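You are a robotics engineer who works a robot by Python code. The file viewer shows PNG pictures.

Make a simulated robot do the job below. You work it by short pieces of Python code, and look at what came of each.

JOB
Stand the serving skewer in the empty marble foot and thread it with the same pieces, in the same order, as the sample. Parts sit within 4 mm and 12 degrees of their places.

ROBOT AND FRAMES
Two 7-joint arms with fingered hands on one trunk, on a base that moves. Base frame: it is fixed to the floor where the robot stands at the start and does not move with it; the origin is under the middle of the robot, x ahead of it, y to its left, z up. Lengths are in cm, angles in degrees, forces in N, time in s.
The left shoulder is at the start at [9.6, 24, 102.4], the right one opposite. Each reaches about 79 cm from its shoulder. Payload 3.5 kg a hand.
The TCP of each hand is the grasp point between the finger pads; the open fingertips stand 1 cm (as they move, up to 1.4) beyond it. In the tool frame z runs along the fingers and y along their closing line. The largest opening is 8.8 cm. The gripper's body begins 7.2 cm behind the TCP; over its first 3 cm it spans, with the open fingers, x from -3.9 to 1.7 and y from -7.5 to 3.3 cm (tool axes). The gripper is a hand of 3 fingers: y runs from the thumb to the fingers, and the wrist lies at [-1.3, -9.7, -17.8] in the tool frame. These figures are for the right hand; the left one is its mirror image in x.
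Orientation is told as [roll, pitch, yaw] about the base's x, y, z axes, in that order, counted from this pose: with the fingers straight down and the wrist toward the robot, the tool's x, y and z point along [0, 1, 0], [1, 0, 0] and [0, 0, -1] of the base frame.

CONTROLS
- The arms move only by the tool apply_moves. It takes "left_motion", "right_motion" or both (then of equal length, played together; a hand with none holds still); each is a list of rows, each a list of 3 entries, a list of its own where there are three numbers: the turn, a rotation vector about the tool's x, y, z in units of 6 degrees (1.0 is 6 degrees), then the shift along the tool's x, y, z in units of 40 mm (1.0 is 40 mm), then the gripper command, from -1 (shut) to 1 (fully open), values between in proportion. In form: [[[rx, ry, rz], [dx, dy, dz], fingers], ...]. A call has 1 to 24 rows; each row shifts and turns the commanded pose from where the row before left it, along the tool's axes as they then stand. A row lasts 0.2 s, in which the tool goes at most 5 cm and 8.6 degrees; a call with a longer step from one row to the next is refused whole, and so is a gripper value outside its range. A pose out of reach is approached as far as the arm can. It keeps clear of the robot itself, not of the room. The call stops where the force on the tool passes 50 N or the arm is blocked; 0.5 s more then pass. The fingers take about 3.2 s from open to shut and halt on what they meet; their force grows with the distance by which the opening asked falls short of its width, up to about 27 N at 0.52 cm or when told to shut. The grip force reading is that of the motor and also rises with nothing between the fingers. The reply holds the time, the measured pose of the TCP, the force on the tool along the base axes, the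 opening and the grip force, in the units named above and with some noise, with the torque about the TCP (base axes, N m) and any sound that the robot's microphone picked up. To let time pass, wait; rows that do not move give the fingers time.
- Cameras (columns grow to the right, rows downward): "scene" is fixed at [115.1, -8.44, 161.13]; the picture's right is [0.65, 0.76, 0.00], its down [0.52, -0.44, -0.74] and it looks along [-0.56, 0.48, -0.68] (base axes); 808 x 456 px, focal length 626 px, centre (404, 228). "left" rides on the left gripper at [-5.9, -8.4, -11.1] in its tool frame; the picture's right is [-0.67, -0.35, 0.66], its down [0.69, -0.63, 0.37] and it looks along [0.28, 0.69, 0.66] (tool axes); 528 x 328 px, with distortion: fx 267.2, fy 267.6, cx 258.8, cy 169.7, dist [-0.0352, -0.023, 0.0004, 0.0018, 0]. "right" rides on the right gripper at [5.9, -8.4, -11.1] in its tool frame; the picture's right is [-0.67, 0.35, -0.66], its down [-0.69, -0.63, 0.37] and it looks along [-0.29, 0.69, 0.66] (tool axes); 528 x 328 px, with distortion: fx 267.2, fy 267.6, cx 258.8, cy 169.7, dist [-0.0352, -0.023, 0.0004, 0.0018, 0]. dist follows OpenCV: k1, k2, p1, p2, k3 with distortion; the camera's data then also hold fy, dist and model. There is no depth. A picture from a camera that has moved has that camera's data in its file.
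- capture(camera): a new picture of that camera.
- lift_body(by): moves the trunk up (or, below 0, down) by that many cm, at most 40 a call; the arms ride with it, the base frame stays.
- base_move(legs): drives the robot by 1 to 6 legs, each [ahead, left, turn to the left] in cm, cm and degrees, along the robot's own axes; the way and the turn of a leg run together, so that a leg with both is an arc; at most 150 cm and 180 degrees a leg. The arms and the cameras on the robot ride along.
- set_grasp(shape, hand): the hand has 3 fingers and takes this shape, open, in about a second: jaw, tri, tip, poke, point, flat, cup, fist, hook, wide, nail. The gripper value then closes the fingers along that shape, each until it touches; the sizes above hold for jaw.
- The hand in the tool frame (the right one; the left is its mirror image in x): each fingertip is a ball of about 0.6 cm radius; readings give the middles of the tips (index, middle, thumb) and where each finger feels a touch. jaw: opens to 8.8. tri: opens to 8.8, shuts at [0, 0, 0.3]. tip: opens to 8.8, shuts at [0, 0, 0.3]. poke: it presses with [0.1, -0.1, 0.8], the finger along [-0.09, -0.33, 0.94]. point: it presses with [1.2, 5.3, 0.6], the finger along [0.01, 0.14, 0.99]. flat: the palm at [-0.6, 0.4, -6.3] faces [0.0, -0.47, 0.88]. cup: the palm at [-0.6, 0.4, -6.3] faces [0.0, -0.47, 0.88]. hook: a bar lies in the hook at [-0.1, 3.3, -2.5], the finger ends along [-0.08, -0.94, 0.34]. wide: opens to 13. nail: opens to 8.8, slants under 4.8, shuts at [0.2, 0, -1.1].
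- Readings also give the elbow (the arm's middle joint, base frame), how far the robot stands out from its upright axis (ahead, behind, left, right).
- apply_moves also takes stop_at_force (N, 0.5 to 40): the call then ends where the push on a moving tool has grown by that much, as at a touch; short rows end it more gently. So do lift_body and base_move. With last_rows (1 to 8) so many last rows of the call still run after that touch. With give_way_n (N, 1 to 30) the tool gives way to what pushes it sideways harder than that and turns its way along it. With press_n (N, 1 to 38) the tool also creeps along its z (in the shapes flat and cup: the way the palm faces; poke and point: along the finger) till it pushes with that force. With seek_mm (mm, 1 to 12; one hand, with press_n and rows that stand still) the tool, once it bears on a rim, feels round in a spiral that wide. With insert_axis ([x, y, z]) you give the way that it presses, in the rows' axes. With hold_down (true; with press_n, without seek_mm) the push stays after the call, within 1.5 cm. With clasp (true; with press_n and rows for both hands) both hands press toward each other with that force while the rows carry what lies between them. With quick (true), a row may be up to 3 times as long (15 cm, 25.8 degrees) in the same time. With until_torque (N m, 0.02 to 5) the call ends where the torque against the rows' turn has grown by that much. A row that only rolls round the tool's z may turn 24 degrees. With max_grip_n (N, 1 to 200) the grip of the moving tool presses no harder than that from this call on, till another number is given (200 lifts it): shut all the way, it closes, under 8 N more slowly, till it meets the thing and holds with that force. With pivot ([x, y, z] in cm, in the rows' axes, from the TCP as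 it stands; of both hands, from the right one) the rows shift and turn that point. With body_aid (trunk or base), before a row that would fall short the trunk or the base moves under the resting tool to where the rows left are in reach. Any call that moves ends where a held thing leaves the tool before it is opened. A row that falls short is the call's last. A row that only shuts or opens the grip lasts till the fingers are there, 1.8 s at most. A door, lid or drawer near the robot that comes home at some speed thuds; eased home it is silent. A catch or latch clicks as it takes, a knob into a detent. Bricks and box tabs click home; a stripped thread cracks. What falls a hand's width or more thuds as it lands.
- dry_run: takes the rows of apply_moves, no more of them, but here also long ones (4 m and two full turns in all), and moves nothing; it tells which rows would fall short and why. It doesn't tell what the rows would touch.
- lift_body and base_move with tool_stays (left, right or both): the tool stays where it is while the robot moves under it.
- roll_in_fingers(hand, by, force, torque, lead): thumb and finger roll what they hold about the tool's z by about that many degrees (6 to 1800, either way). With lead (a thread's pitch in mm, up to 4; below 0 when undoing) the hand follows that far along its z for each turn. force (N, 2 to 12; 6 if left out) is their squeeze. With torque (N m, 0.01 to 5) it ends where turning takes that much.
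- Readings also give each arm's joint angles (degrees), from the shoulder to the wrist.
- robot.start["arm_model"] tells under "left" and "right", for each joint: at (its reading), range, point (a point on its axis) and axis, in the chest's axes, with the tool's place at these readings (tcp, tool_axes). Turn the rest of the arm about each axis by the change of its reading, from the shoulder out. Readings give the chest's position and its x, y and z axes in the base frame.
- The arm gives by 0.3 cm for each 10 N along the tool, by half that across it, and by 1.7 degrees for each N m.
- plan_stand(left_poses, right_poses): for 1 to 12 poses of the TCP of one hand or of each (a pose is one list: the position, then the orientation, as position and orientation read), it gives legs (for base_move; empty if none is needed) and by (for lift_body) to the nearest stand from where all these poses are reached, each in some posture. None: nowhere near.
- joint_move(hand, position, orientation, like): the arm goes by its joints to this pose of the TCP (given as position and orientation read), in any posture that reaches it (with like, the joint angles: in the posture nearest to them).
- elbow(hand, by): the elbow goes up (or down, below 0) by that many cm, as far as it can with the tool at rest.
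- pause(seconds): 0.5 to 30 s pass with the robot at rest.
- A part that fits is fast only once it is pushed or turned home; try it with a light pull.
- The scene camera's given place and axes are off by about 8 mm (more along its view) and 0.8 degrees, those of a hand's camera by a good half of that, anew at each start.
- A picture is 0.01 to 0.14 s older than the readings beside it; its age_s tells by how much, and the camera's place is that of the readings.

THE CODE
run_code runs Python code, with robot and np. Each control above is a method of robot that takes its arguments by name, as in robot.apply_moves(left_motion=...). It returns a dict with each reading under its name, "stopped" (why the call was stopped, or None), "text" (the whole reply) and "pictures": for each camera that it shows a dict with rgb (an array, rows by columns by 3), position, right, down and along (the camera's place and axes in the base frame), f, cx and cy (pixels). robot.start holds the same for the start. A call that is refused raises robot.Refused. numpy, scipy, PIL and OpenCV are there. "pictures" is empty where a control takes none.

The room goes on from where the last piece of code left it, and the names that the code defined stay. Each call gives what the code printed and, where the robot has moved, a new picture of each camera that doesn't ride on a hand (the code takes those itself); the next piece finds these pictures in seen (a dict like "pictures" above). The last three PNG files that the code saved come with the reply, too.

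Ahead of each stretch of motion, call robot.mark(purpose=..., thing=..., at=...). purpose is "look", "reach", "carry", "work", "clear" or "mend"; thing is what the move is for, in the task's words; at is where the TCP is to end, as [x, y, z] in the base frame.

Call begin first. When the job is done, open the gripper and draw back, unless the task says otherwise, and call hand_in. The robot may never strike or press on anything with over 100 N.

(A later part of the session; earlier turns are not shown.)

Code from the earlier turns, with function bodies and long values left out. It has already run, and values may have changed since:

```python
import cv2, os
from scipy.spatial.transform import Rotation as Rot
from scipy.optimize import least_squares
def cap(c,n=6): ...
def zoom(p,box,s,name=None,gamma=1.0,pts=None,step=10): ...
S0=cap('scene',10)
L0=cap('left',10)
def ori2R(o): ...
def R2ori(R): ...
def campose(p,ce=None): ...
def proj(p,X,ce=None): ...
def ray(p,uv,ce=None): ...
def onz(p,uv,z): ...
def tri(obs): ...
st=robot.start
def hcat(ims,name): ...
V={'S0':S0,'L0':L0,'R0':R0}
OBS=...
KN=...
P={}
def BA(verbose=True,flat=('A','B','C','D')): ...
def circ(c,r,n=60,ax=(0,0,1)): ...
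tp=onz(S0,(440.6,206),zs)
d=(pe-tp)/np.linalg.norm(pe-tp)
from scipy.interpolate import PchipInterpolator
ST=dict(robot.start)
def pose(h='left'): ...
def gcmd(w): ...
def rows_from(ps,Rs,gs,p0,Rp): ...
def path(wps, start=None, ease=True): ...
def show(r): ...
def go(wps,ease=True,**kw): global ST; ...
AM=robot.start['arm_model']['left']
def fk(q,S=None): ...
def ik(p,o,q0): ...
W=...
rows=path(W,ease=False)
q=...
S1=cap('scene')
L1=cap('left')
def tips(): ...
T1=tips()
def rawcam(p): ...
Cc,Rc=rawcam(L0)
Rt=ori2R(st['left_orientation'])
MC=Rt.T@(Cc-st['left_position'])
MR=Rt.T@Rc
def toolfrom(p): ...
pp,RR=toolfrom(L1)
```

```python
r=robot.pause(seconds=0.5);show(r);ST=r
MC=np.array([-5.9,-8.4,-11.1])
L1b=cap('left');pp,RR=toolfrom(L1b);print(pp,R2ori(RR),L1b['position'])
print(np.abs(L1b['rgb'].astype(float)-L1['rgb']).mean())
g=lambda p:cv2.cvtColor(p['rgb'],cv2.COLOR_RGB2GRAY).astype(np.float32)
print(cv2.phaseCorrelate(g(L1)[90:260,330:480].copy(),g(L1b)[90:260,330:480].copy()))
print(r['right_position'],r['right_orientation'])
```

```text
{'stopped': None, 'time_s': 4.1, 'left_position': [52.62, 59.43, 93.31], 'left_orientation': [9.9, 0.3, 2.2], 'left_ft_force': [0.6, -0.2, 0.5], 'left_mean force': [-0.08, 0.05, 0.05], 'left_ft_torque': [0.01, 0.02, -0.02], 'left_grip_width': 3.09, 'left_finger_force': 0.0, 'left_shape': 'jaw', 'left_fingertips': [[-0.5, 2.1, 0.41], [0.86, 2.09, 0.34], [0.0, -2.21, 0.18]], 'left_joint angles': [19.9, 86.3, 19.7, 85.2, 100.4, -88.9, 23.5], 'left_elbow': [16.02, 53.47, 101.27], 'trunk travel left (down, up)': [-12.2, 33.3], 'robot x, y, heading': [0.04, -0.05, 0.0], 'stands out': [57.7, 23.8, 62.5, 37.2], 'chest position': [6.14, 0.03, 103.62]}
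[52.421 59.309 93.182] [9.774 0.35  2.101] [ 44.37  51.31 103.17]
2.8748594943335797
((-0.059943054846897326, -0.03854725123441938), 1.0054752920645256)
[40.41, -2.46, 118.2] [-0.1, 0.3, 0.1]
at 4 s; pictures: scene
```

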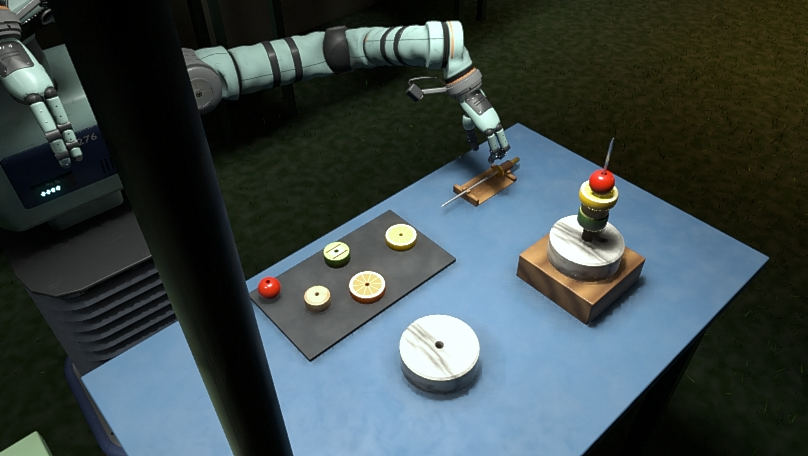

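```python
MC=ori2R(st['left_orientation']).T@(rawcam(L0)[0]-st['left_position'])
OBS['tip0']['L1']=(456.5,107.8)
OBS['Peg']={'S0':(517.3,158.7),'L1':(258,307.7)}
OBS['Ra']={'S0':(452.5,191),'L1':(426.8,222.5),'L0':(287.5,265.7)}
OBS['Rb']={'S0':(452.5,185.5),'L1':(419,220)}
OBS['Rc']={'S0':(476,201.3),'L1':(356.5,158)}
OBS['Bl']={'S0':(516,274.5),'L1':(317.7,20),'L0':(265.5,163.3)}
OBS['Gr']={'S0':(586.8,237.3),'L1':(200.5,17)}
OBS['Bm']={'L1':(249.5,123),'L0':(228.5,204.3)}
OBS['Bn']={'L1':(218.7,109),'L0':(213.5,198.5)}
def withreading(p,S):
    q=dict(p);Rt=ori2R(S['left_orientation']);q['position']=np.array(S['left_position'])+Rt@MC;R=Rt@MR;q['right'],q['down'],q['along']=R.T;return q
KN0=list(KN);ST1=dict(ST)
for name,Lx in[('reading',withreading(L1b,ST)),('camera',L1b)]:
    print(name);V['L1']=Lx;pp,RR=toolfrom(Lx);T=pp+np.array(ST['left_fingertips'])@RR.T
    KN=KN0+[('L1',T[0],(264.5,197),1.5),('L1',T[1],(249.5,211.5),1.5),('S0',T[0],(490.5,160),1.),('S0',T[2],(475,147.3),1.)]
    BA()
    print('in tool',RR.T@(P['tip0']-pp),RR.T@(P['Peg']-pp))
```

```text
reading
cost 10.444665168977735 {'scene': array([-0.904,  0.235, -0.389, -0.718, -1.072, -0.154]), 'left': array([-0.019, -0.353, -0.071, -0.027,  0.019,  0.125]), 'right': array([-0.096, -0.176,  0.745,  0.044,  0.106,  0.147])} [0.441 0.341 0.192 0.192 0.231 0.147 0.062 0.064 0.087 0.127 0.117 0.189 0.127 0.104 0.205 0.246 0.276 0.165]
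foot [76.825 27.098 89.262] [0.15 0.1  0.15] {'S0': [-0.0, 0.0], 'L0': [-0.1, 0.0], 'R0': [-0.0, 0.0]}
orange [60.038 26.979 87.495] [0.12 0.07 0.12] {'S0': [-0.1, 0.0], 'L0': [-0.1, 0.0], 'R0': [-0.0, -0.0]}
mush [57.33  19.463 88.349] [0.13 0.07 0.12] {'S0': [0.0, -0.0], 'L0': [-0.0, -0.0], 'R0': [-0.0, 0.0]}
tom [50.868 14.79  89.033] [0.13 0.07 0.11] {'S0': [0.1, -0.0], 'L0': [0.1, -0.0], 'R0': [0.0, 0.0]}
zuc [51.261 27.252 87.965] [0.11 0.07 0.11] {'S0': [0.0, -0.0], 'L0': [0.0, -0.0]}
lem [54.656 38.148 87.438] [0.1  0.08 0.12] {'S0': [-0.0, 0.0], 'L0': [-0.0, 0.0]}
A [46.86  41.742 85.826] [0.13 0.12 0.13] {'S0': [-0.6, -0.1], 'L0': [-0.5, -0.1]}
B [63.725 42.614 85.83 ] [0.14 0.13 0.13] {'S0': [-0.2, 0.1], 'L0': [-0.2, 0.1]}
C [65.106 12.814 85.833] [0.17 0.1  0.13] {'S0': [-0.1, 0.1], 'L0': [-0.1, 0.5], 'R0': [0.2, 0.1]}
D [48.252 12.05  85.829] [0.15 0.1  0.13] {'L0': [0.1, 0.0], 'R0': [0.0, -0.2]}
tip0 [53.296 48.621 87.038] [0.09 0.07 0.14] {'S0': [0.3, -0.3], 'L0': [0.2, -0.4], 'L1': [0.1, 0.1]}
T1 [ 46.111 -13.726  85.024] [0.21 0.14 0.19] {'S0': [-0.3, 0.0], 'R0': [-0.2, -0.2]}
stip [ 78.915  55.291 112.613] [0.17 0.17 0.14] {'S0': [-0.1, 0.2], 'L0': [-0.3, 0.0]}
Peg [52.432 69.333 86.899] [0.1  0.18 0.17] {'S0': [-0.2, 0.3], 'L1': [-0.1, 0.0]}
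Ra [50.113 54.466 85.337] [0.08 0.08 0.18] {'S0': [0.0, -0.2], 'L1': [-0.1, 0.0], 'L0': [0.5, -0.1]}
Rb [50.101 54.444 86.646] [0.08 0.08 0.18] {'S0': [0.2, -0.1], 'L1': [0.1, -0.0]}
Rc [56.095 54.732 86.571] [0.11 0.08 0.15] {'S0': [0.2, -0.1], 'L1': [0.1, -0.0]}
Bl [72.453 48.066 85.319] [0.14 0.09 0.13] {'S0': [0.3, -0.1], 'L1': [-0.1, -0.2], 'L0': [0.5, 0.5]}
Gr [79.094 55.11  94.379] [0.16 0.1  0.12] {'S0': [0.2, -0.3], 'L1': [0.3, -0.1]}
Bm [72.242 61.994 85.044] [0.74 0.33 0.53] {'L1': [0.0, -0.0], 'L0': [-0.0, 0.0]}
Bn [72.316 61.97  89.721] [0.62 0.27 0.35] {'L1': [-0.2, 0.1], 'L0': [0.3, -0.1]}
[('S0', [-0.9, 0.5]), ('S0', [-1.2, -0.9]), ('S0', [0.1, -0.2]), ('S0', [0.2, 0.7]), ('S0', [0.6, -0.6]), ('L0', [-0.4, 0.3]), ('L0', [-0.6, -0.7]), ('R0', [0.6, 0.4]), ('R0', [-0.5, -0.4]), ('L1', [0.5, 0.2]), ('L1', [0.3, -0.4]), ('S0', [0.3, 0.8]), ('S0', [0.3, 0.4])]
in tool [-11.744   0.293   4.316] [8.654 0.226 8.017]
camera
cost 12.529797807199941 {'scene': array([-0.401,  0.649, -0.056, -0.501, -1.491,  0.087]), 'left': array([-0.194, -0.434, -0.021, -0.307,  0.56 , -0.007]), 'right': array([-0.059, -0.216,  0.783, -0.1  , -0.001, -0.133])} [0.423 0.345 0.185 0.195 0.223 0.149 0.063 0.064 0.087 0.126 0.119 0.19  0.126 0.104 0.205 0.248 0.274 0.165]
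foot [76.584 27.026 89.051] [0.14 0.1  0.15] {'S0': [-0.0, -0.0], 'L0': [-0.2, -0.1], 'R0': [-0.1, 0.1]}
orange [59.81  26.863 87.403] [0.12 0.07 0.12] {'S0': [-0.0, 0.1], 'L0': [-0.0, -0.0], 'R0': [-0.1, -0.0]}
mush [57.129 19.355 88.304] [0.13 0.07 0.12] {'S0': [0.0, 0.0], 'L0': [0.0, -0.0], 'R0': [-0.0, -0.0]}
tom [50.69  14.674 89.053] [0.13 0.07 0.11] {'S0': [0.0, 0.0], 'L0': [0.1, 0.0], 'R0': [0.0, -0.1]}
zuc [51.047 27.128 87.94 ] [0.11 0.07 0.11] {'S0': [0.1, -0.0], 'L0': [0.1, -0.0]}
lem [54.403 38.012 87.347] [0.1  0.08 0.12] {'S0': [0.0, -0.0], 'L0': [0.0, -0.0]}
A [46.599 41.588 85.759] [0.13 0.12 0.13] {'S0': [-0.5, -0.0], 'L0': [-0.4, -0.0]}
B [63.436 42.443 85.757] [0.15 0.13 0.13] {'S0': [-0.3, -0.2], 'L0': [-0.4, -0.3]}
C [64.889 12.723 85.765] [0.17 0.1  0.13] {'S0': [-0.2, 0.1], 'L0': [-0.1, 0.6], 'R0': [0.2, 0.1]}
D [48.095 11.896 85.764] [0.15 0.1  0.13] {'L0': [-0.0, 0.4], 'R0': [0.3, 0.1]}
tip0 [52.974 48.46  86.891] [0.09 0.07 0.14] {'S0': [0.2, -0.3], 'L0': [0.5, -0.2], 'L1': [-0.0, 0.0]}
T1 [ 45.975 -13.802  85.184] [0.21 0.13 0.19] {'S0': [-0.2, 0.0], 'R0': [-0.1, -0.1]}
stip [ 78.764  55.29  112.194] [0.16 0.17 0.14] {'S0': [-0.1, 0.2], 'L0': [-0.4, 0.0]}
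Peg [52.058 69.156 86.634] [0.1  0.18 0.17] {'S0': [-0.3, 0.4], 'L1': [-0.2, 0.1]}
Ra [49.76  54.291 85.189] [0.08 0.08 0.18] {'S0': [-0.1, -0.2], 'L1': [-0.2, -0.1], 'L0': [0.7, 0.2]}
Rb [49.759 54.285 86.478] [0.08 0.08 0.18] {'S0': [0.1, -0.0], 'L1': [0.0, -0.0]}
Rc [55.752 54.578 86.36 ] [0.11 0.08 0.15] {'S0': [0.1, -0.1], 'L1': [0.1, -0.0]}
Bl [72.109 47.923 85.026] [0.14 0.09 0.13] {'S0': [0.2, 0.0], 'L1': [-0.2, -0.2], 'L0': [0.6, 0.5]}
Gr [78.791 55.045 93.972] [0.15 0.1  0.12] {'S0': [0.2, -0.2], 'L1': [0.2, -0.1]}
Bm [72.026 61.907 84.528] [0.73 0.32 0.54] {'L1': [-0.0, 0.0], 'L0': [0.1, -0.0]}
Bn [72.138 61.917 89.231] [0.61 0.27 0.36] {'L1': [-0.2, 0.1], 'L0': [0.4, -0.1]}
[('S0', [-0.4, 0.1]), ('S0', [-0.7, -1.3]), ('S0', [0.7, -0.2]), ('S0', [0.0, 0.8]), ('S0', [0.4, -0.4]), ('L0', [-0.4, 0.1]), ('L0', [-0.7, -0.8]), ('R0', [0.6, 0.3]), ('R0', [-0.6, -0.3]), ('L1', [0.8, 0.2]), ('L1', [0.4, -0.3]), ('S0', [0.2, 0.7]), ('S0', [0.1, 0.4])]
in tool [-11.756   0.323   4.271] [8.615 0.167 8.041]
at 4 s; pictures: none, as the robot has not moved
```

```python
V['L1']=withreading(L1b,ST1);pp,RR=toolfrom(V['L1']);T=pp+np.array(ST1['left_fingertips'])@RR.T
KN=KN0+[('L1',T[0],(264.5,197),1.5),('L1',T[1],(249.5,211.5),1.5),('S0',T[0],(490.5,160),1.),('S0',T[2],(475,147.3),1.)]
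BA(False)
def capL(n=6):
    p=cap('left',n);q=withreading(p,ST);q['raw']=p;q['ST']={k:v for k,v in ST.items() if k!='pictures'}
    a,b=toolfrom(p);print('cam-derived minus reading',a-ST['left_position'],R2ori(b)-ST['left_orientation']);return q
robot.mark(purpose='reach',thing='serving skewer',at=[52.8,61.4,87.2])
r=go([((52.8,61.4,87.25),(0.5,0,2.4),gcmd(1.6),7)])
S2=cap('scene');L2=capL();V.update(L2=L2)
sk=np.array([P['tip0']+(P['Peg']-P['tip0'])*s for s in np.linspace(0,1,11)])
zoom(L2,(150,40,480,328),4,'a.png',0.6,proj(L2,np.vstack([tips(),sk])),step=20)
zoom(S2,(450,140,530,210),14,'b.png',0.6,proj(S2,tips()))
```

```text
cost 10.444665168954751 {'scene': array([-0.904,  0.235, -0.389, -0.718, -1.072, -0.154]), 'left': array([-0.019, -0.353, -0.071, -0.027,  0.019,  0.125]), 'right': array([-0.096, -0.176,  0.745,  0.044,  0.106,  0.147])} [0.441 0.341 0.192 0.192 0.231 0.147 0.062 0.064 0.087 0.127 0.117 0.189 0.127 0.104 0.205 0.246 0.276 0.165]
{'stopped': None, 'time_s': 5.9, 'left_position': [52.66, 61.3, 87.37], 'left_orientation': [0.5, -0.4, 2.4], 'left_ft_force': [-0.5, -0.9, -0.5], 'left_ft_torque': [-0.03, -0.01, 0.03], 'left_grip_width': 1.67, 'left_finger_force': 0.1, 'left_shape': 'jaw', 'left_fingertips': [[-0.53, 1.36, 0.4], [0.91, 1.4, 0.27], [0.02, -1.41, 0.19]], 'left_joint angles': [20.8, 78.6, 19.3, 76.2, 102.3, -84.6, 14.2], 'left_elbow': [16.34, 53.32, 97.02], "left joints allow a turn about the tool's z of": [60.0, -110.0], 'trunk travel left (down, up)': [-12.2, 33.3], 'robot x, y, heading': [0.04, -0.05, 0.0], 'stands out': [57.3, 23.8, 67.0, 37.2], 'chest position': [6.15, 0.04, 103.62]}
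cam-derived minus reading [-0.144 -0.041 -0.101] [ 0.027 -0.073 -0.017]
at 6 s; pictures: scene, a.png, b.png
```

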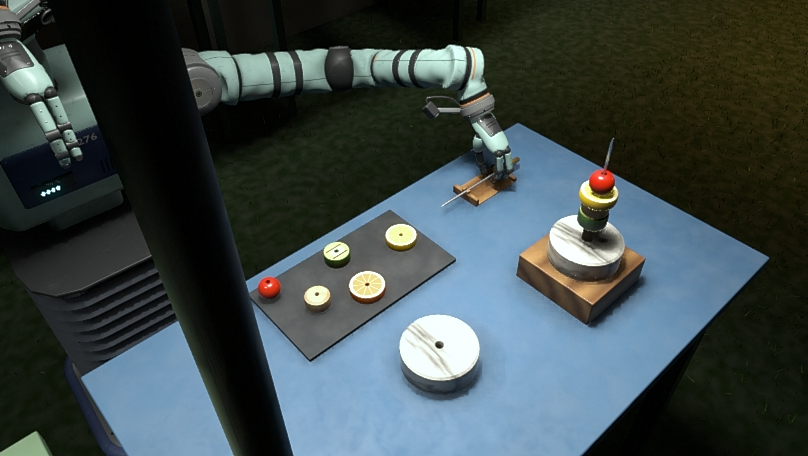

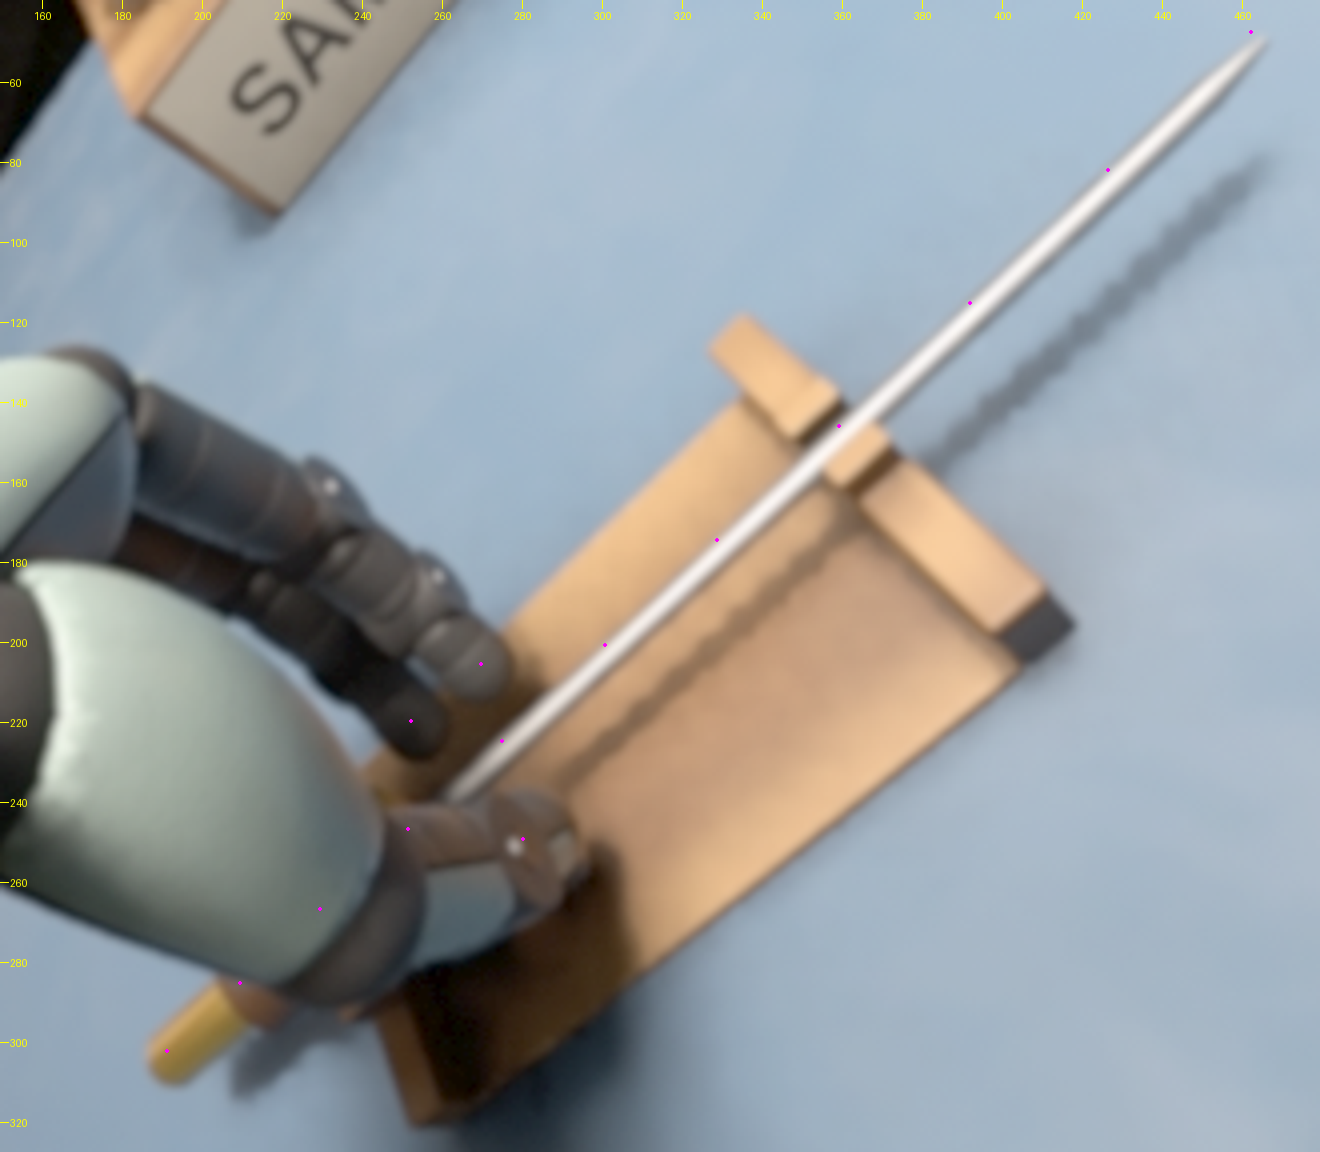

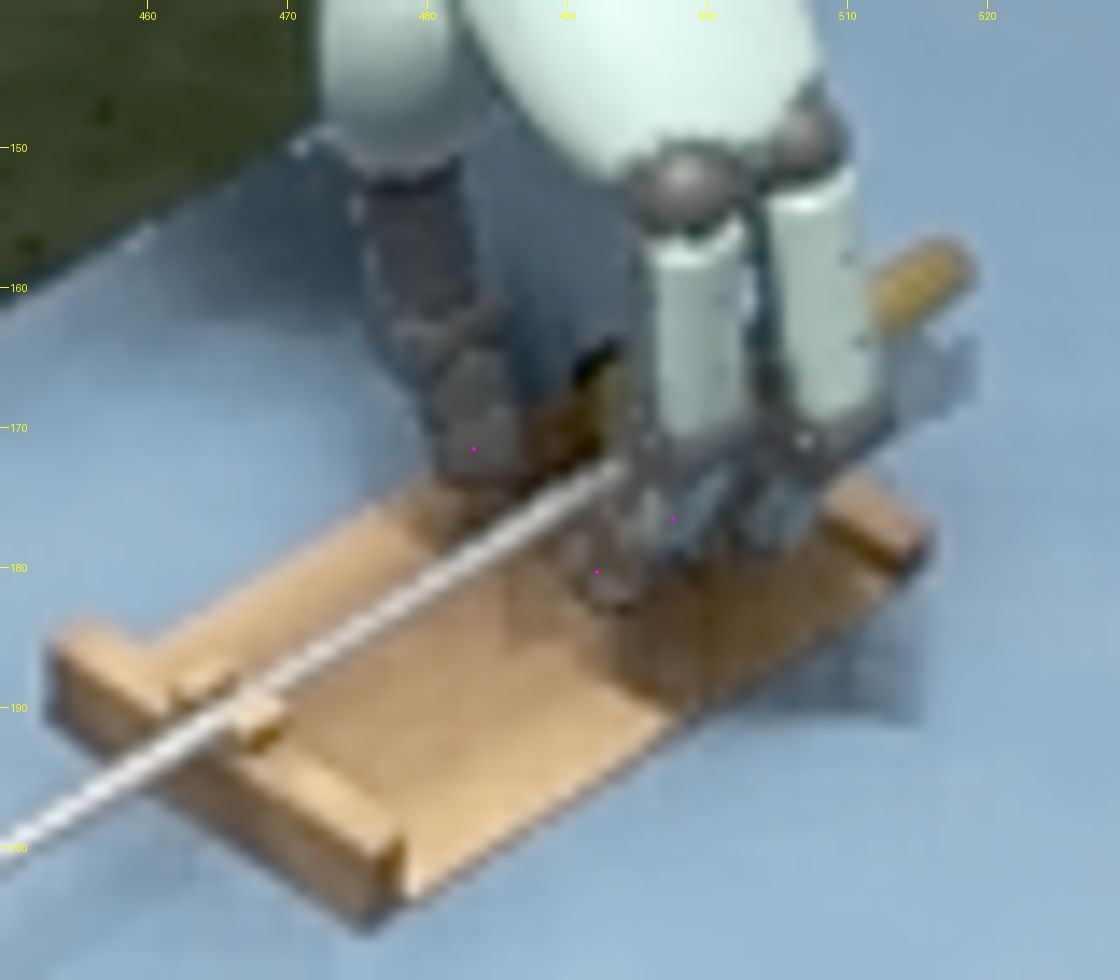

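```python
def shifted(p,e):
    q=dict(p);pp,RR=toolfrom(p);Rt=Rot.from_rotvec(np.radians(e[3:])).as_matrix()@RR
    q['position']=pp+e[:3]+Rt@MC;q['right'],q['down'],q['along']=(Rt@MR).T;return q
def pnp(p,obs,sp=.2,sr=.2):
    def res(e):
        q=shifted(p,e);return np.r_[np.concatenate([(proj(q,P[k])-uv)/.7 for k,uv in obs.items()]),e[:3]/sp,e[3:]/sr]
    s=least_squares(res,np.zeros(6),loss='soft_l1',f_scale=2);print('pnp',s.x,(s.fun[:-6]*.7).round(1));return shifted(p,s.x)
o2={'tip0':(465.7,48.3),'Peg':(192.5,304.7),'Ra':(418.8,195.7),'Rb':(411.3,186.5),'Rc':(335.3,116.7),'Bm':(218.5,94),'Bn':(182.5,68.5)}
q=pnp(L2,o2);pp,RR=toolfrom(q);a=RR.T@(P['tip0']-pp);b=RR.T@(P['Peg']-pp);print(a,b,a+(b-a)*(-a[0]/(b[0]-a[0])))
```

```text
pnp [ 0.151  0.032 -0.014  0.086  0.294  0.215] [ 0.5 -0.3 -0.8 -1.  -0.1 -0.3  0.2 -0.2  0.1  0.7 -0.7  0.9  0.4  1.4]
[-12.722  -0.096   0.185] [ 8.005 -0.014  0.541] [ 0.    -0.046  0.404]
at 6 s; pictures: none, as the robot has not moved
```

```python
def rel(dp,g,n,dori=(0,0,0)):
    p,R=pose();return (p+dp,R2ori(R)+dori,g,n)
r=go([rel([0,0,-.17],-1,1),rel([0,0,-.17],-1,4)],max_grip_n=15)
print(r['text'])
S3=cap('scene');L3=capL()
zoom(L3,(150,40,480,328),4,'a.png',0.6,proj(L3,np.vstack([tips(),sk])),step=20)
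zoom(S3,(450,140,530,210),14,'b.png',0.6,proj(S3,tips()))
```

```text
{'stopped': None, 'time_s': 7.3, 'left_position': [52.6, 61.31, 87.16], 'left_orientation': [0.6, -0.4, 2.4], 'left_ft_force': [-0.4, 0.2, -0.1], 'left_mean force': [0.24, 0.04, 0.16], 'left_ft_torque': [0.02, 0.02, 0.05], 'left_grip_width': 0.01, 'left_finger_force': 10.4, 'left_shape': 'jaw', 'left_fingertips': [[-0.72, -0.14, 0.2], [0.92, 0.14, 0.22], [-0.06, 0.18, -0.07]], 'left_touch': [[-0.69, 0.13, -1.78], None, [-0.06, -0.22, -1.66]], 'left_joint angles': [20.5, 78.4, 19.4, 76.4, 102.1, -84.3, 14.2], 'left_elbow': [16.21, 53.11, 97.16], "left joints allow a turn about the tool's z of": [60.0, -110.0], 'trunk travel left (down, up)': [-12.2, 33.3], 'robot x, y, heading': [0.04, -0.05, 0.0], 'stands out': [56.4, 23.8, 67.0, 37.2], 'chest position': [6.14, 0.04, 103.63]}
time_s: 7.3
left_position: [52.6, 61.31, 87.16]
left_orientation: [0.6, -0.4, 2.4]
left_ft_force: [-0.4, 0.2, -0.1]
left_mean force: [0.24, 0.04, 0.16]
left_ft_torque: [0.02, 0.02, 0.05]
left_grip_width: 0.01
left_finger_force: 10.4
left_shape: jaw
left_fingertips: [[-0.72, -0.14, 0.2], [0.92, 0.14, 0.22], [-0.06, 0.18, -0.07]]
left_touch: [[-0.69, 0.13, -1.78], -, [-0.06, -0.22, -1.66]]
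left_joint angles: [20.5, 78.4, 19.4, 76.4, 102.1, -84.3, 14.2]
left_elbow: [16.21, 53.11, 97.16]
right_position: [40.4, -2.46, 118.21]
right_orientation: [-0.1, 0.3, 0.1]
right_ft_force: [0.4, -0.3, 0.9]
right_mean force: [0.08, -0.03, 0.03]
right_ft_torque: [0.02, 0.0, 0.01]
right_grip_width: 8.76
right_finger_force: 0.2
right_shape: jaw
right_fingertips: [[0.52, 4.95, 0.23], [-0.9, 5.04, 0.32], [0.02, -5.0, 0.06]]
right_joint angles: [158.1, 56.2, -79.8, 104.5, -110.8, 117.6, -136.4]
right_elbow: [27.63, -32.11, 129.78]
left joints allow a turn about the tool's z of: [60.0, -110.0]
trunk travel left (down, up): [-12.2, 33.3]
robot x, y, heading: [0.04, -0.05, 0.0]
stands out: [56.4, 23.8, 67.0, 37.2]
chest position: [6.14, 0.04, 103.63]
chest axes: [[0.9573, -0.0004, -0.2892], [-0.0001, 1.0, -0.0018], [0.2892, 0.0017, 0.9573]]
cam-derived minus reading [-0.058 -0.04  -0.149] [-0.105 -0.04  -0.039]
at 7 s; pictures: scene, a.png, b.png
```

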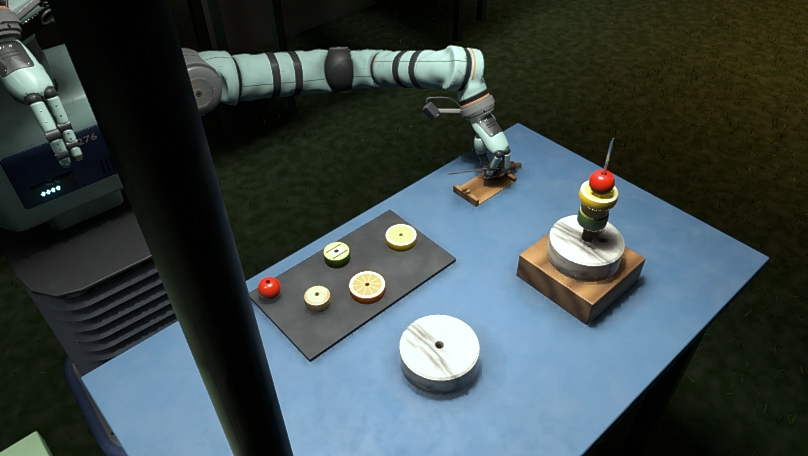

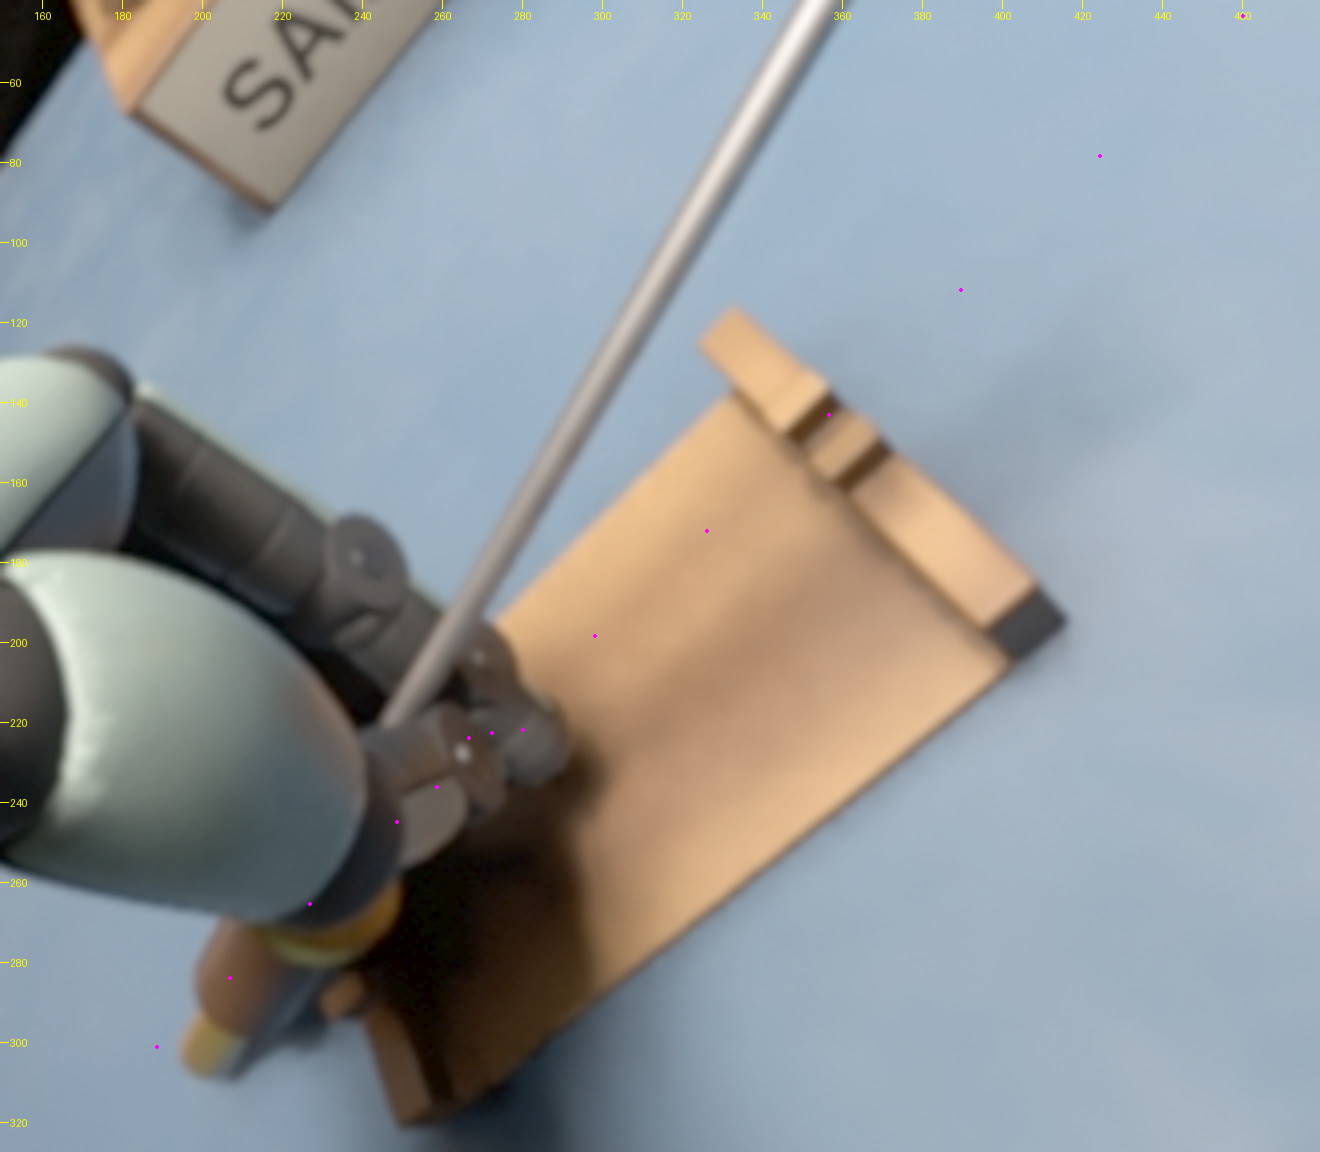

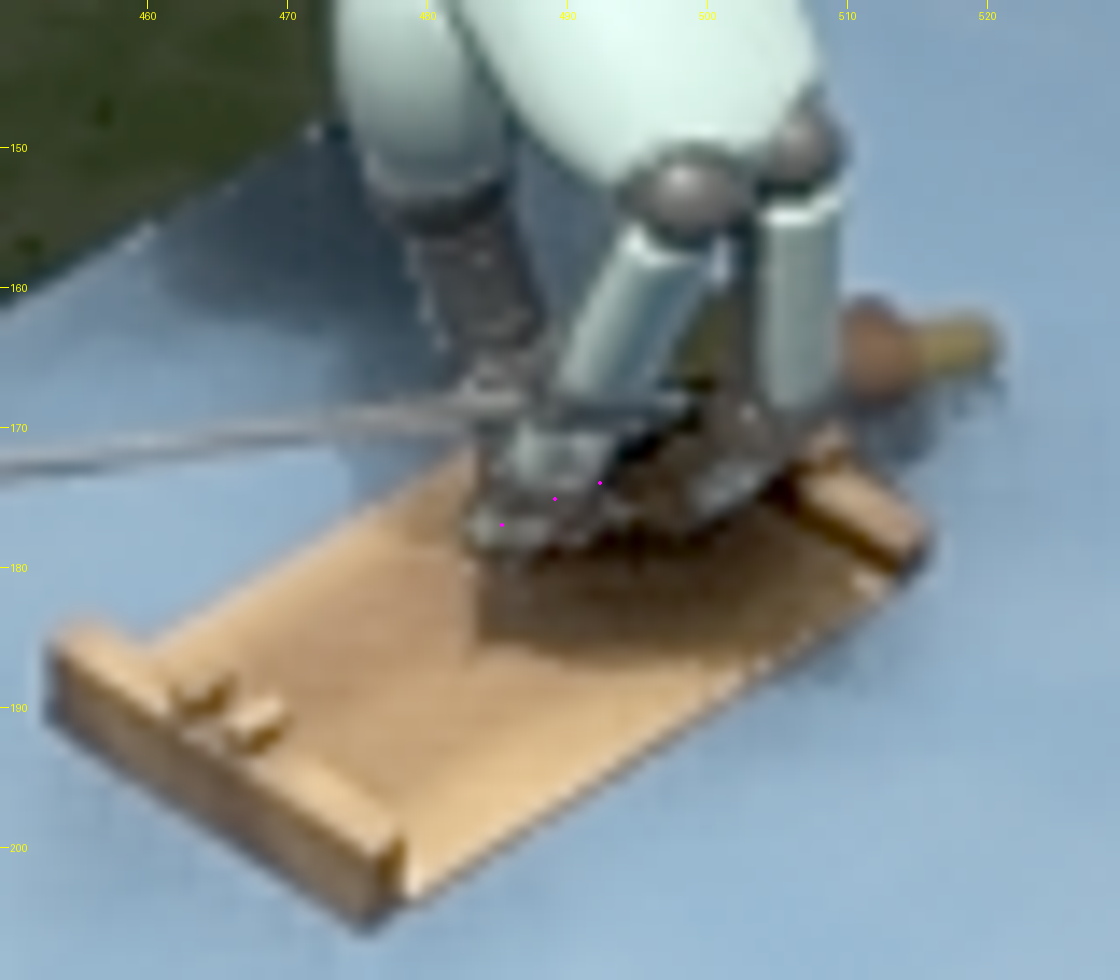

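```python
hcat([zoom(L3,(180,250,290,328),7,None,0.5),zoom(L1,(245,255,335,328),7,None,0.5)],'a.png')
hcat([zoom(S3,(440,150,530,195),10,None,0.6),zoom(S0,(485,150,525,190),16,None,0.6)],'b.png')
for n,o in dict(cheek=[(V['L1'],(294,294.5)),(L3,(235,289))],cbtop=[(V['L1'],(308,318.7)),(L3,(249.5,321.5)),(S0,(493,163.5))]).items():
    X=tri(o);print(n,X,[proj(p,X)-uv for p,uv in o])
for z in(86.2,86.4,86.6,86.8):print(z,onz(S0,(508,170.7),z),onz(V['L1'],(294,294.5),z),onz(L3,(235,289),z))
```

```text
cheek [52.05  66.639 85.072] [array([-0.686,  0.698]), array([ 0.995, -0.813])]
cbtop [49.565 65.651 85.857] [array([-0.064,  1.772]), array([-0.771, -1.903]), array([-0.194,  0.307])]
86.2 [53.281 65.995 86.2  ] [51.62  65.595 86.2  ] [51.427 65.726 86.2  ]
86.4 [53.445 65.794 86.4  ] [51.543 65.428 86.4  ] [51.317 65.546 86.4  ]
86.6 [53.609 65.593 86.6  ] [51.465 65.261 86.6  ] [51.207 65.366 86.6  ]
86.8 [53.774 65.392 86.8  ] [51.387 65.094 86.8  ] [51.096 65.185 86.8  ]
at 7 s; pictures: a.png, b.png
```

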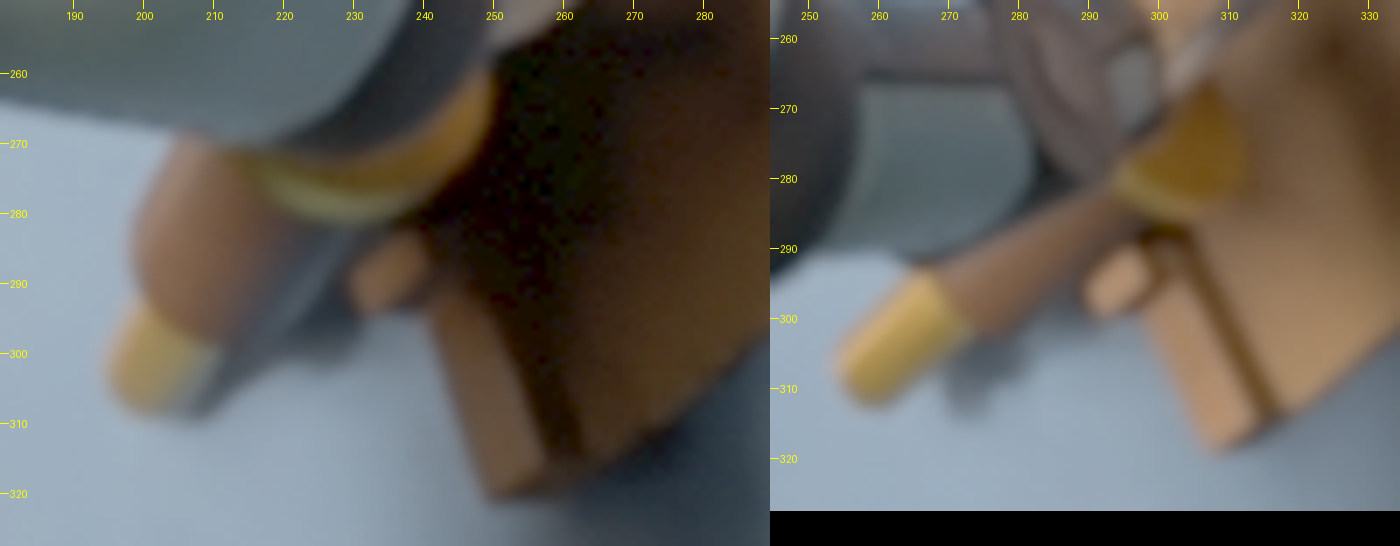

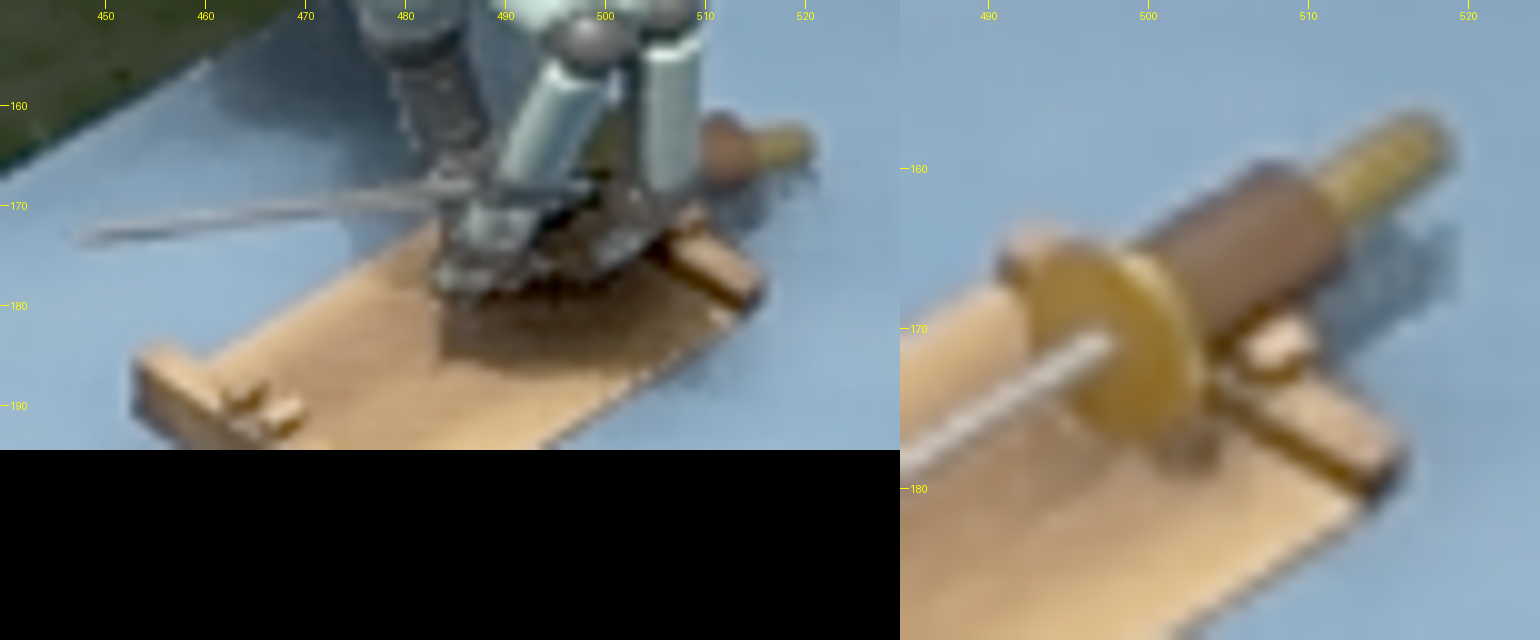

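```python
robot.mark(purpose='mend',thing='serving skewer',at=[52.7,61.3,87.1])
r=go([rel([0.05,0,-.1],gcmd(1.3),3),rel([0.05,0,-.1],gcmd(3.4),4)])
S4=cap('scene');L4=capL()
zoom(L4,(150,20,500,328),4,'a.png',0.6,proj(L4,np.vstack([tips(),sk])),step=20)
zoom(S4,(430,140,530,210),12,'b.png',0.6,proj(S4,np.vstack([tips(),sk])))
```

```text
{'stopped': None, 'time_s': 10.0, 'left_position': [52.7, 61.22, 86.83], 'left_orientation': [0.6, -0.4, 2.4], 'left_ft_force': [0.6, 0.7, -0.3], 'left_mean force': [-0.26, -0.04, 0.56], 'left_ft_torque': [-0.04, -0.03, -0.02], 'left_grip_width': 3.4, 'left_finger_force': 0.0, 'left_shape': 'jaw', 'left_fingertips': [[-0.42, 2.28, 0.24], [0.91, 2.29, 0.35], [0.08, -2.33, 0.21]], 'left_joint angles': [20.7, 78.2, 19.1, 76.3, 101.8, -84.1, 14.1], 'left_elbow': [16.09, 53.19, 96.81], "left joints allow a turn about the tool's z of": [60.0, -110.0], 'trunk travel left (down, up)': [-12.2, 33.3], 'robot x, y, heading': [0.04, -0.05, 0.0], 'stands out': [58.0, 23.8, 67.0, 37.2], 'chest position': [6.15, 0.04, 103.62]}
cam-derived minus reading [-0.132 -0.044 -0.058] [-0.098 -0.041 -0.001]
at 10 s; pictures: scene, a.png, b.png
```

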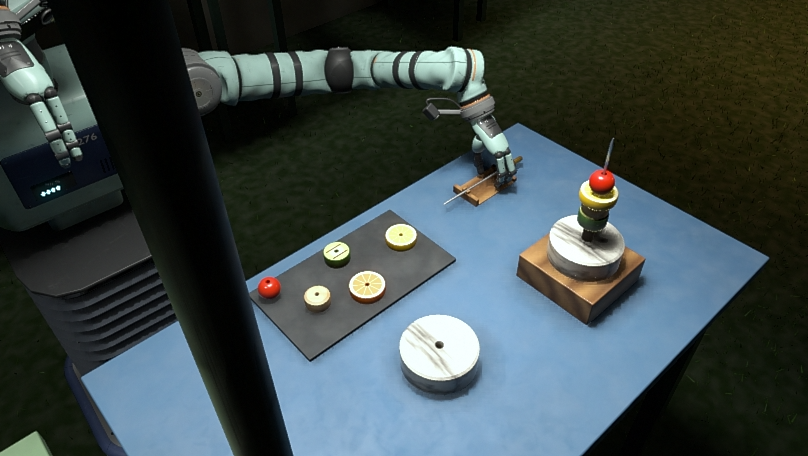

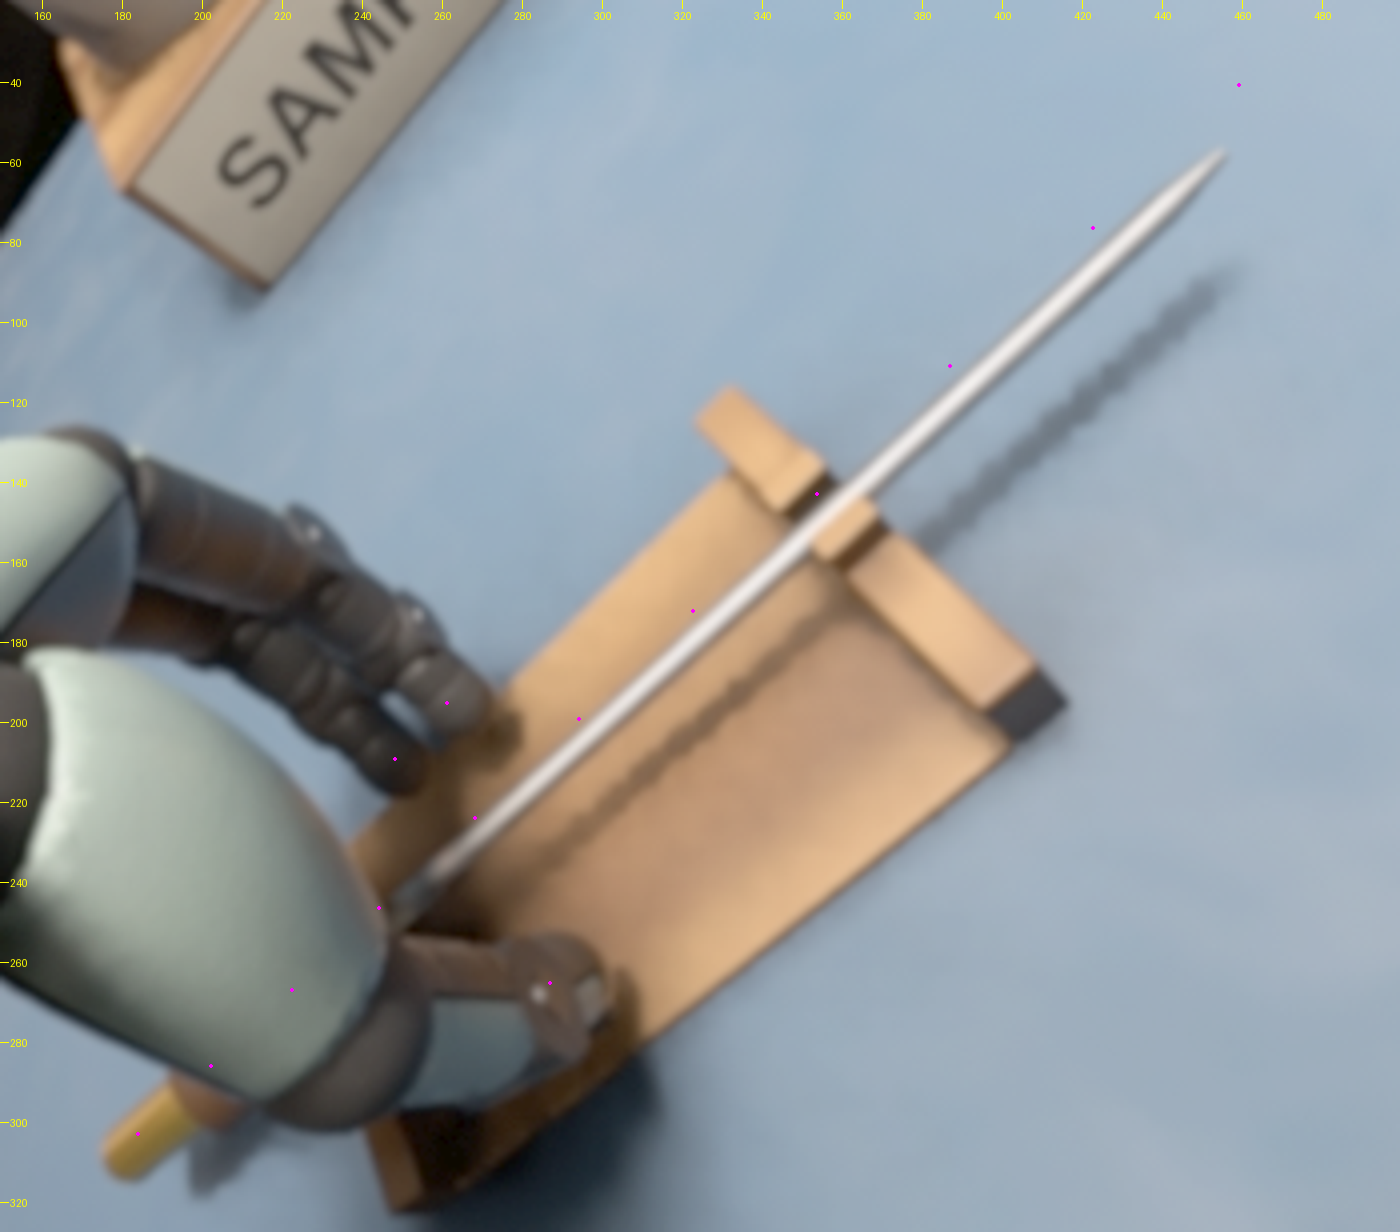

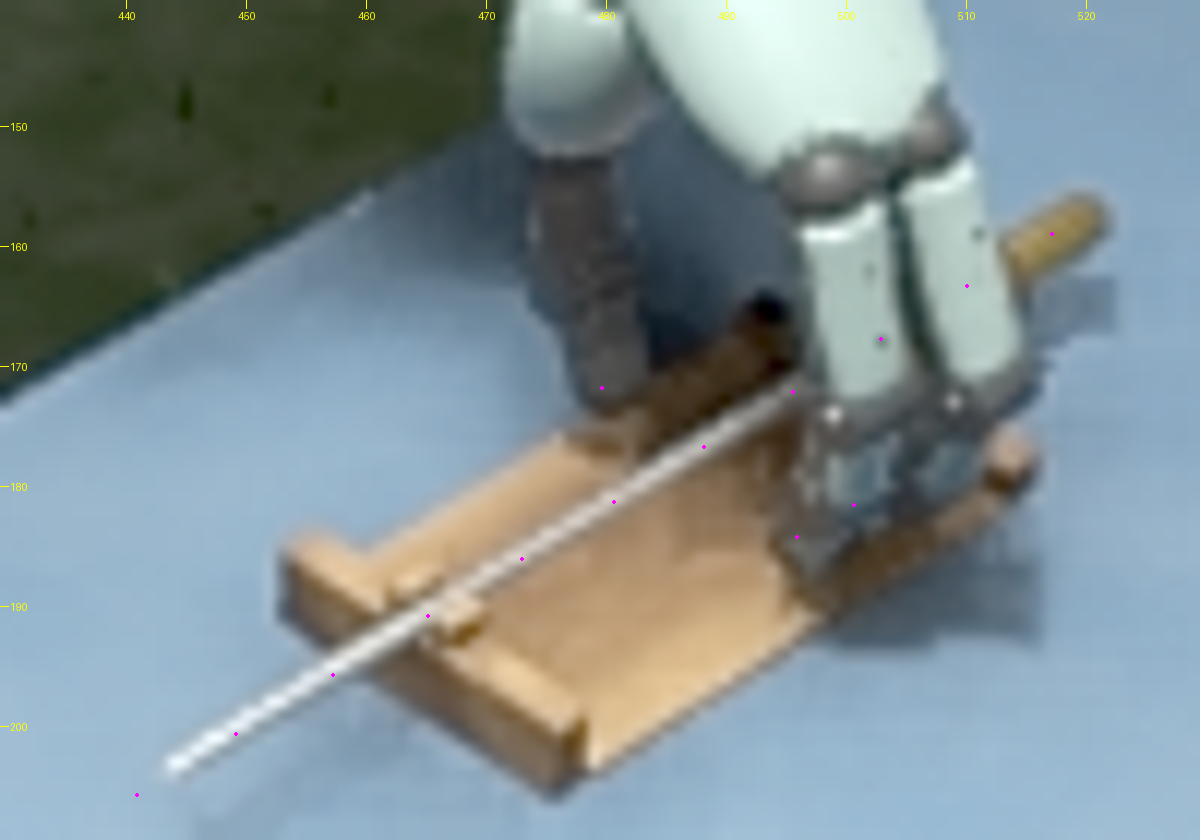

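```python
o4={'Ra':(416.5,195.3),'Rb':(408.5,185.2),'Rc':(332,114.8),'Bm':(215.8,92.5),'Bn':(179.5,67)}
q4=pnp(L4,o4)
for n,o in dict(tip=[(S4,(443,204)),(q4,(456,56.5))],peg=[(S4,(520.2,157.2)),(q4,(181,308.3))]).items():
    X=tri(o);print(n,X,[proj(p,X)-uv for p,uv in o])
robot.mark(purpose='mend',thing='serving skewer',at=[52.5,66.0,87.8])
r=go([((52.6,63.0,87.8),(5,0,2.2),gcmd(3.4),2),((52.48,66.05,87.9),(12,0,2.2),gcmd(3.4),3),((52.48,66.0,87.85),(12,0,2.2),gcmd(2.0),3)])
S5=cap('scene');L5=capL()
zoom(L5,(150,0,528,328),4,'a.png',0.6,proj(L5,tips()),step=20)
zoom(S5,(430,130,540,210),12,'b.png',0.6,proj(S5,tips()))
```

```text
pnp [ 0.193  0.063  0.024 -0.034  0.045  0.46 ] [-0.1 -0.5  0.2  0.1 -0.1 -0.1 -0.5  0.5  0.1  0.4]
tip [53.139 49.295 86.969] [array([ 0.108, -0.008]), array([ 0.514, -0.119])]
peg [52.482 70.075 86.854] [array([-0.288,  0.607]), array([-1.931,  0.744])]
{'stopped': None, 'time_s': 12.9, 'left_position': [52.56, 66.1, 88.12], 'left_orientation': [12.2, 0.2, 2.4], 'left_ft_force': [-0.6, 0.8, -0.4], 'left_ft_torque': [0.03, 0.0, 0.01], 'left_grip_width': 1.88, 'left_finger_force': 0.0, 'left_shape': 'jaw', 'left_fingertips': [[-0.47, 1.63, 0.39], [0.92, 1.59, 0.4], [-0.02, -1.62, 0.22]], 'left_joint angles': [22.8, 80.4, 17.2, 72.4, 93.9, -81.8, 6.9], 'left_elbow': [16.9, 53.29, 98.39], "left joints allow a turn about the tool's z of": [50.0, -150.0], 'trunk travel left (down, up)': [-12.2, 33.3], 'robot x, y, heading': [0.04, -0.05, 0.0], 'stands out': [57.4, 23.8, 68.0, 37.2], 'chest position': [6.15, 0.04, 103.62]}
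cam-derived minus reading [-0.113 -0.028 -0.269] [-0.079  0.008 -0.054]
at 13 s; pictures: scene, a.png, b.png
```

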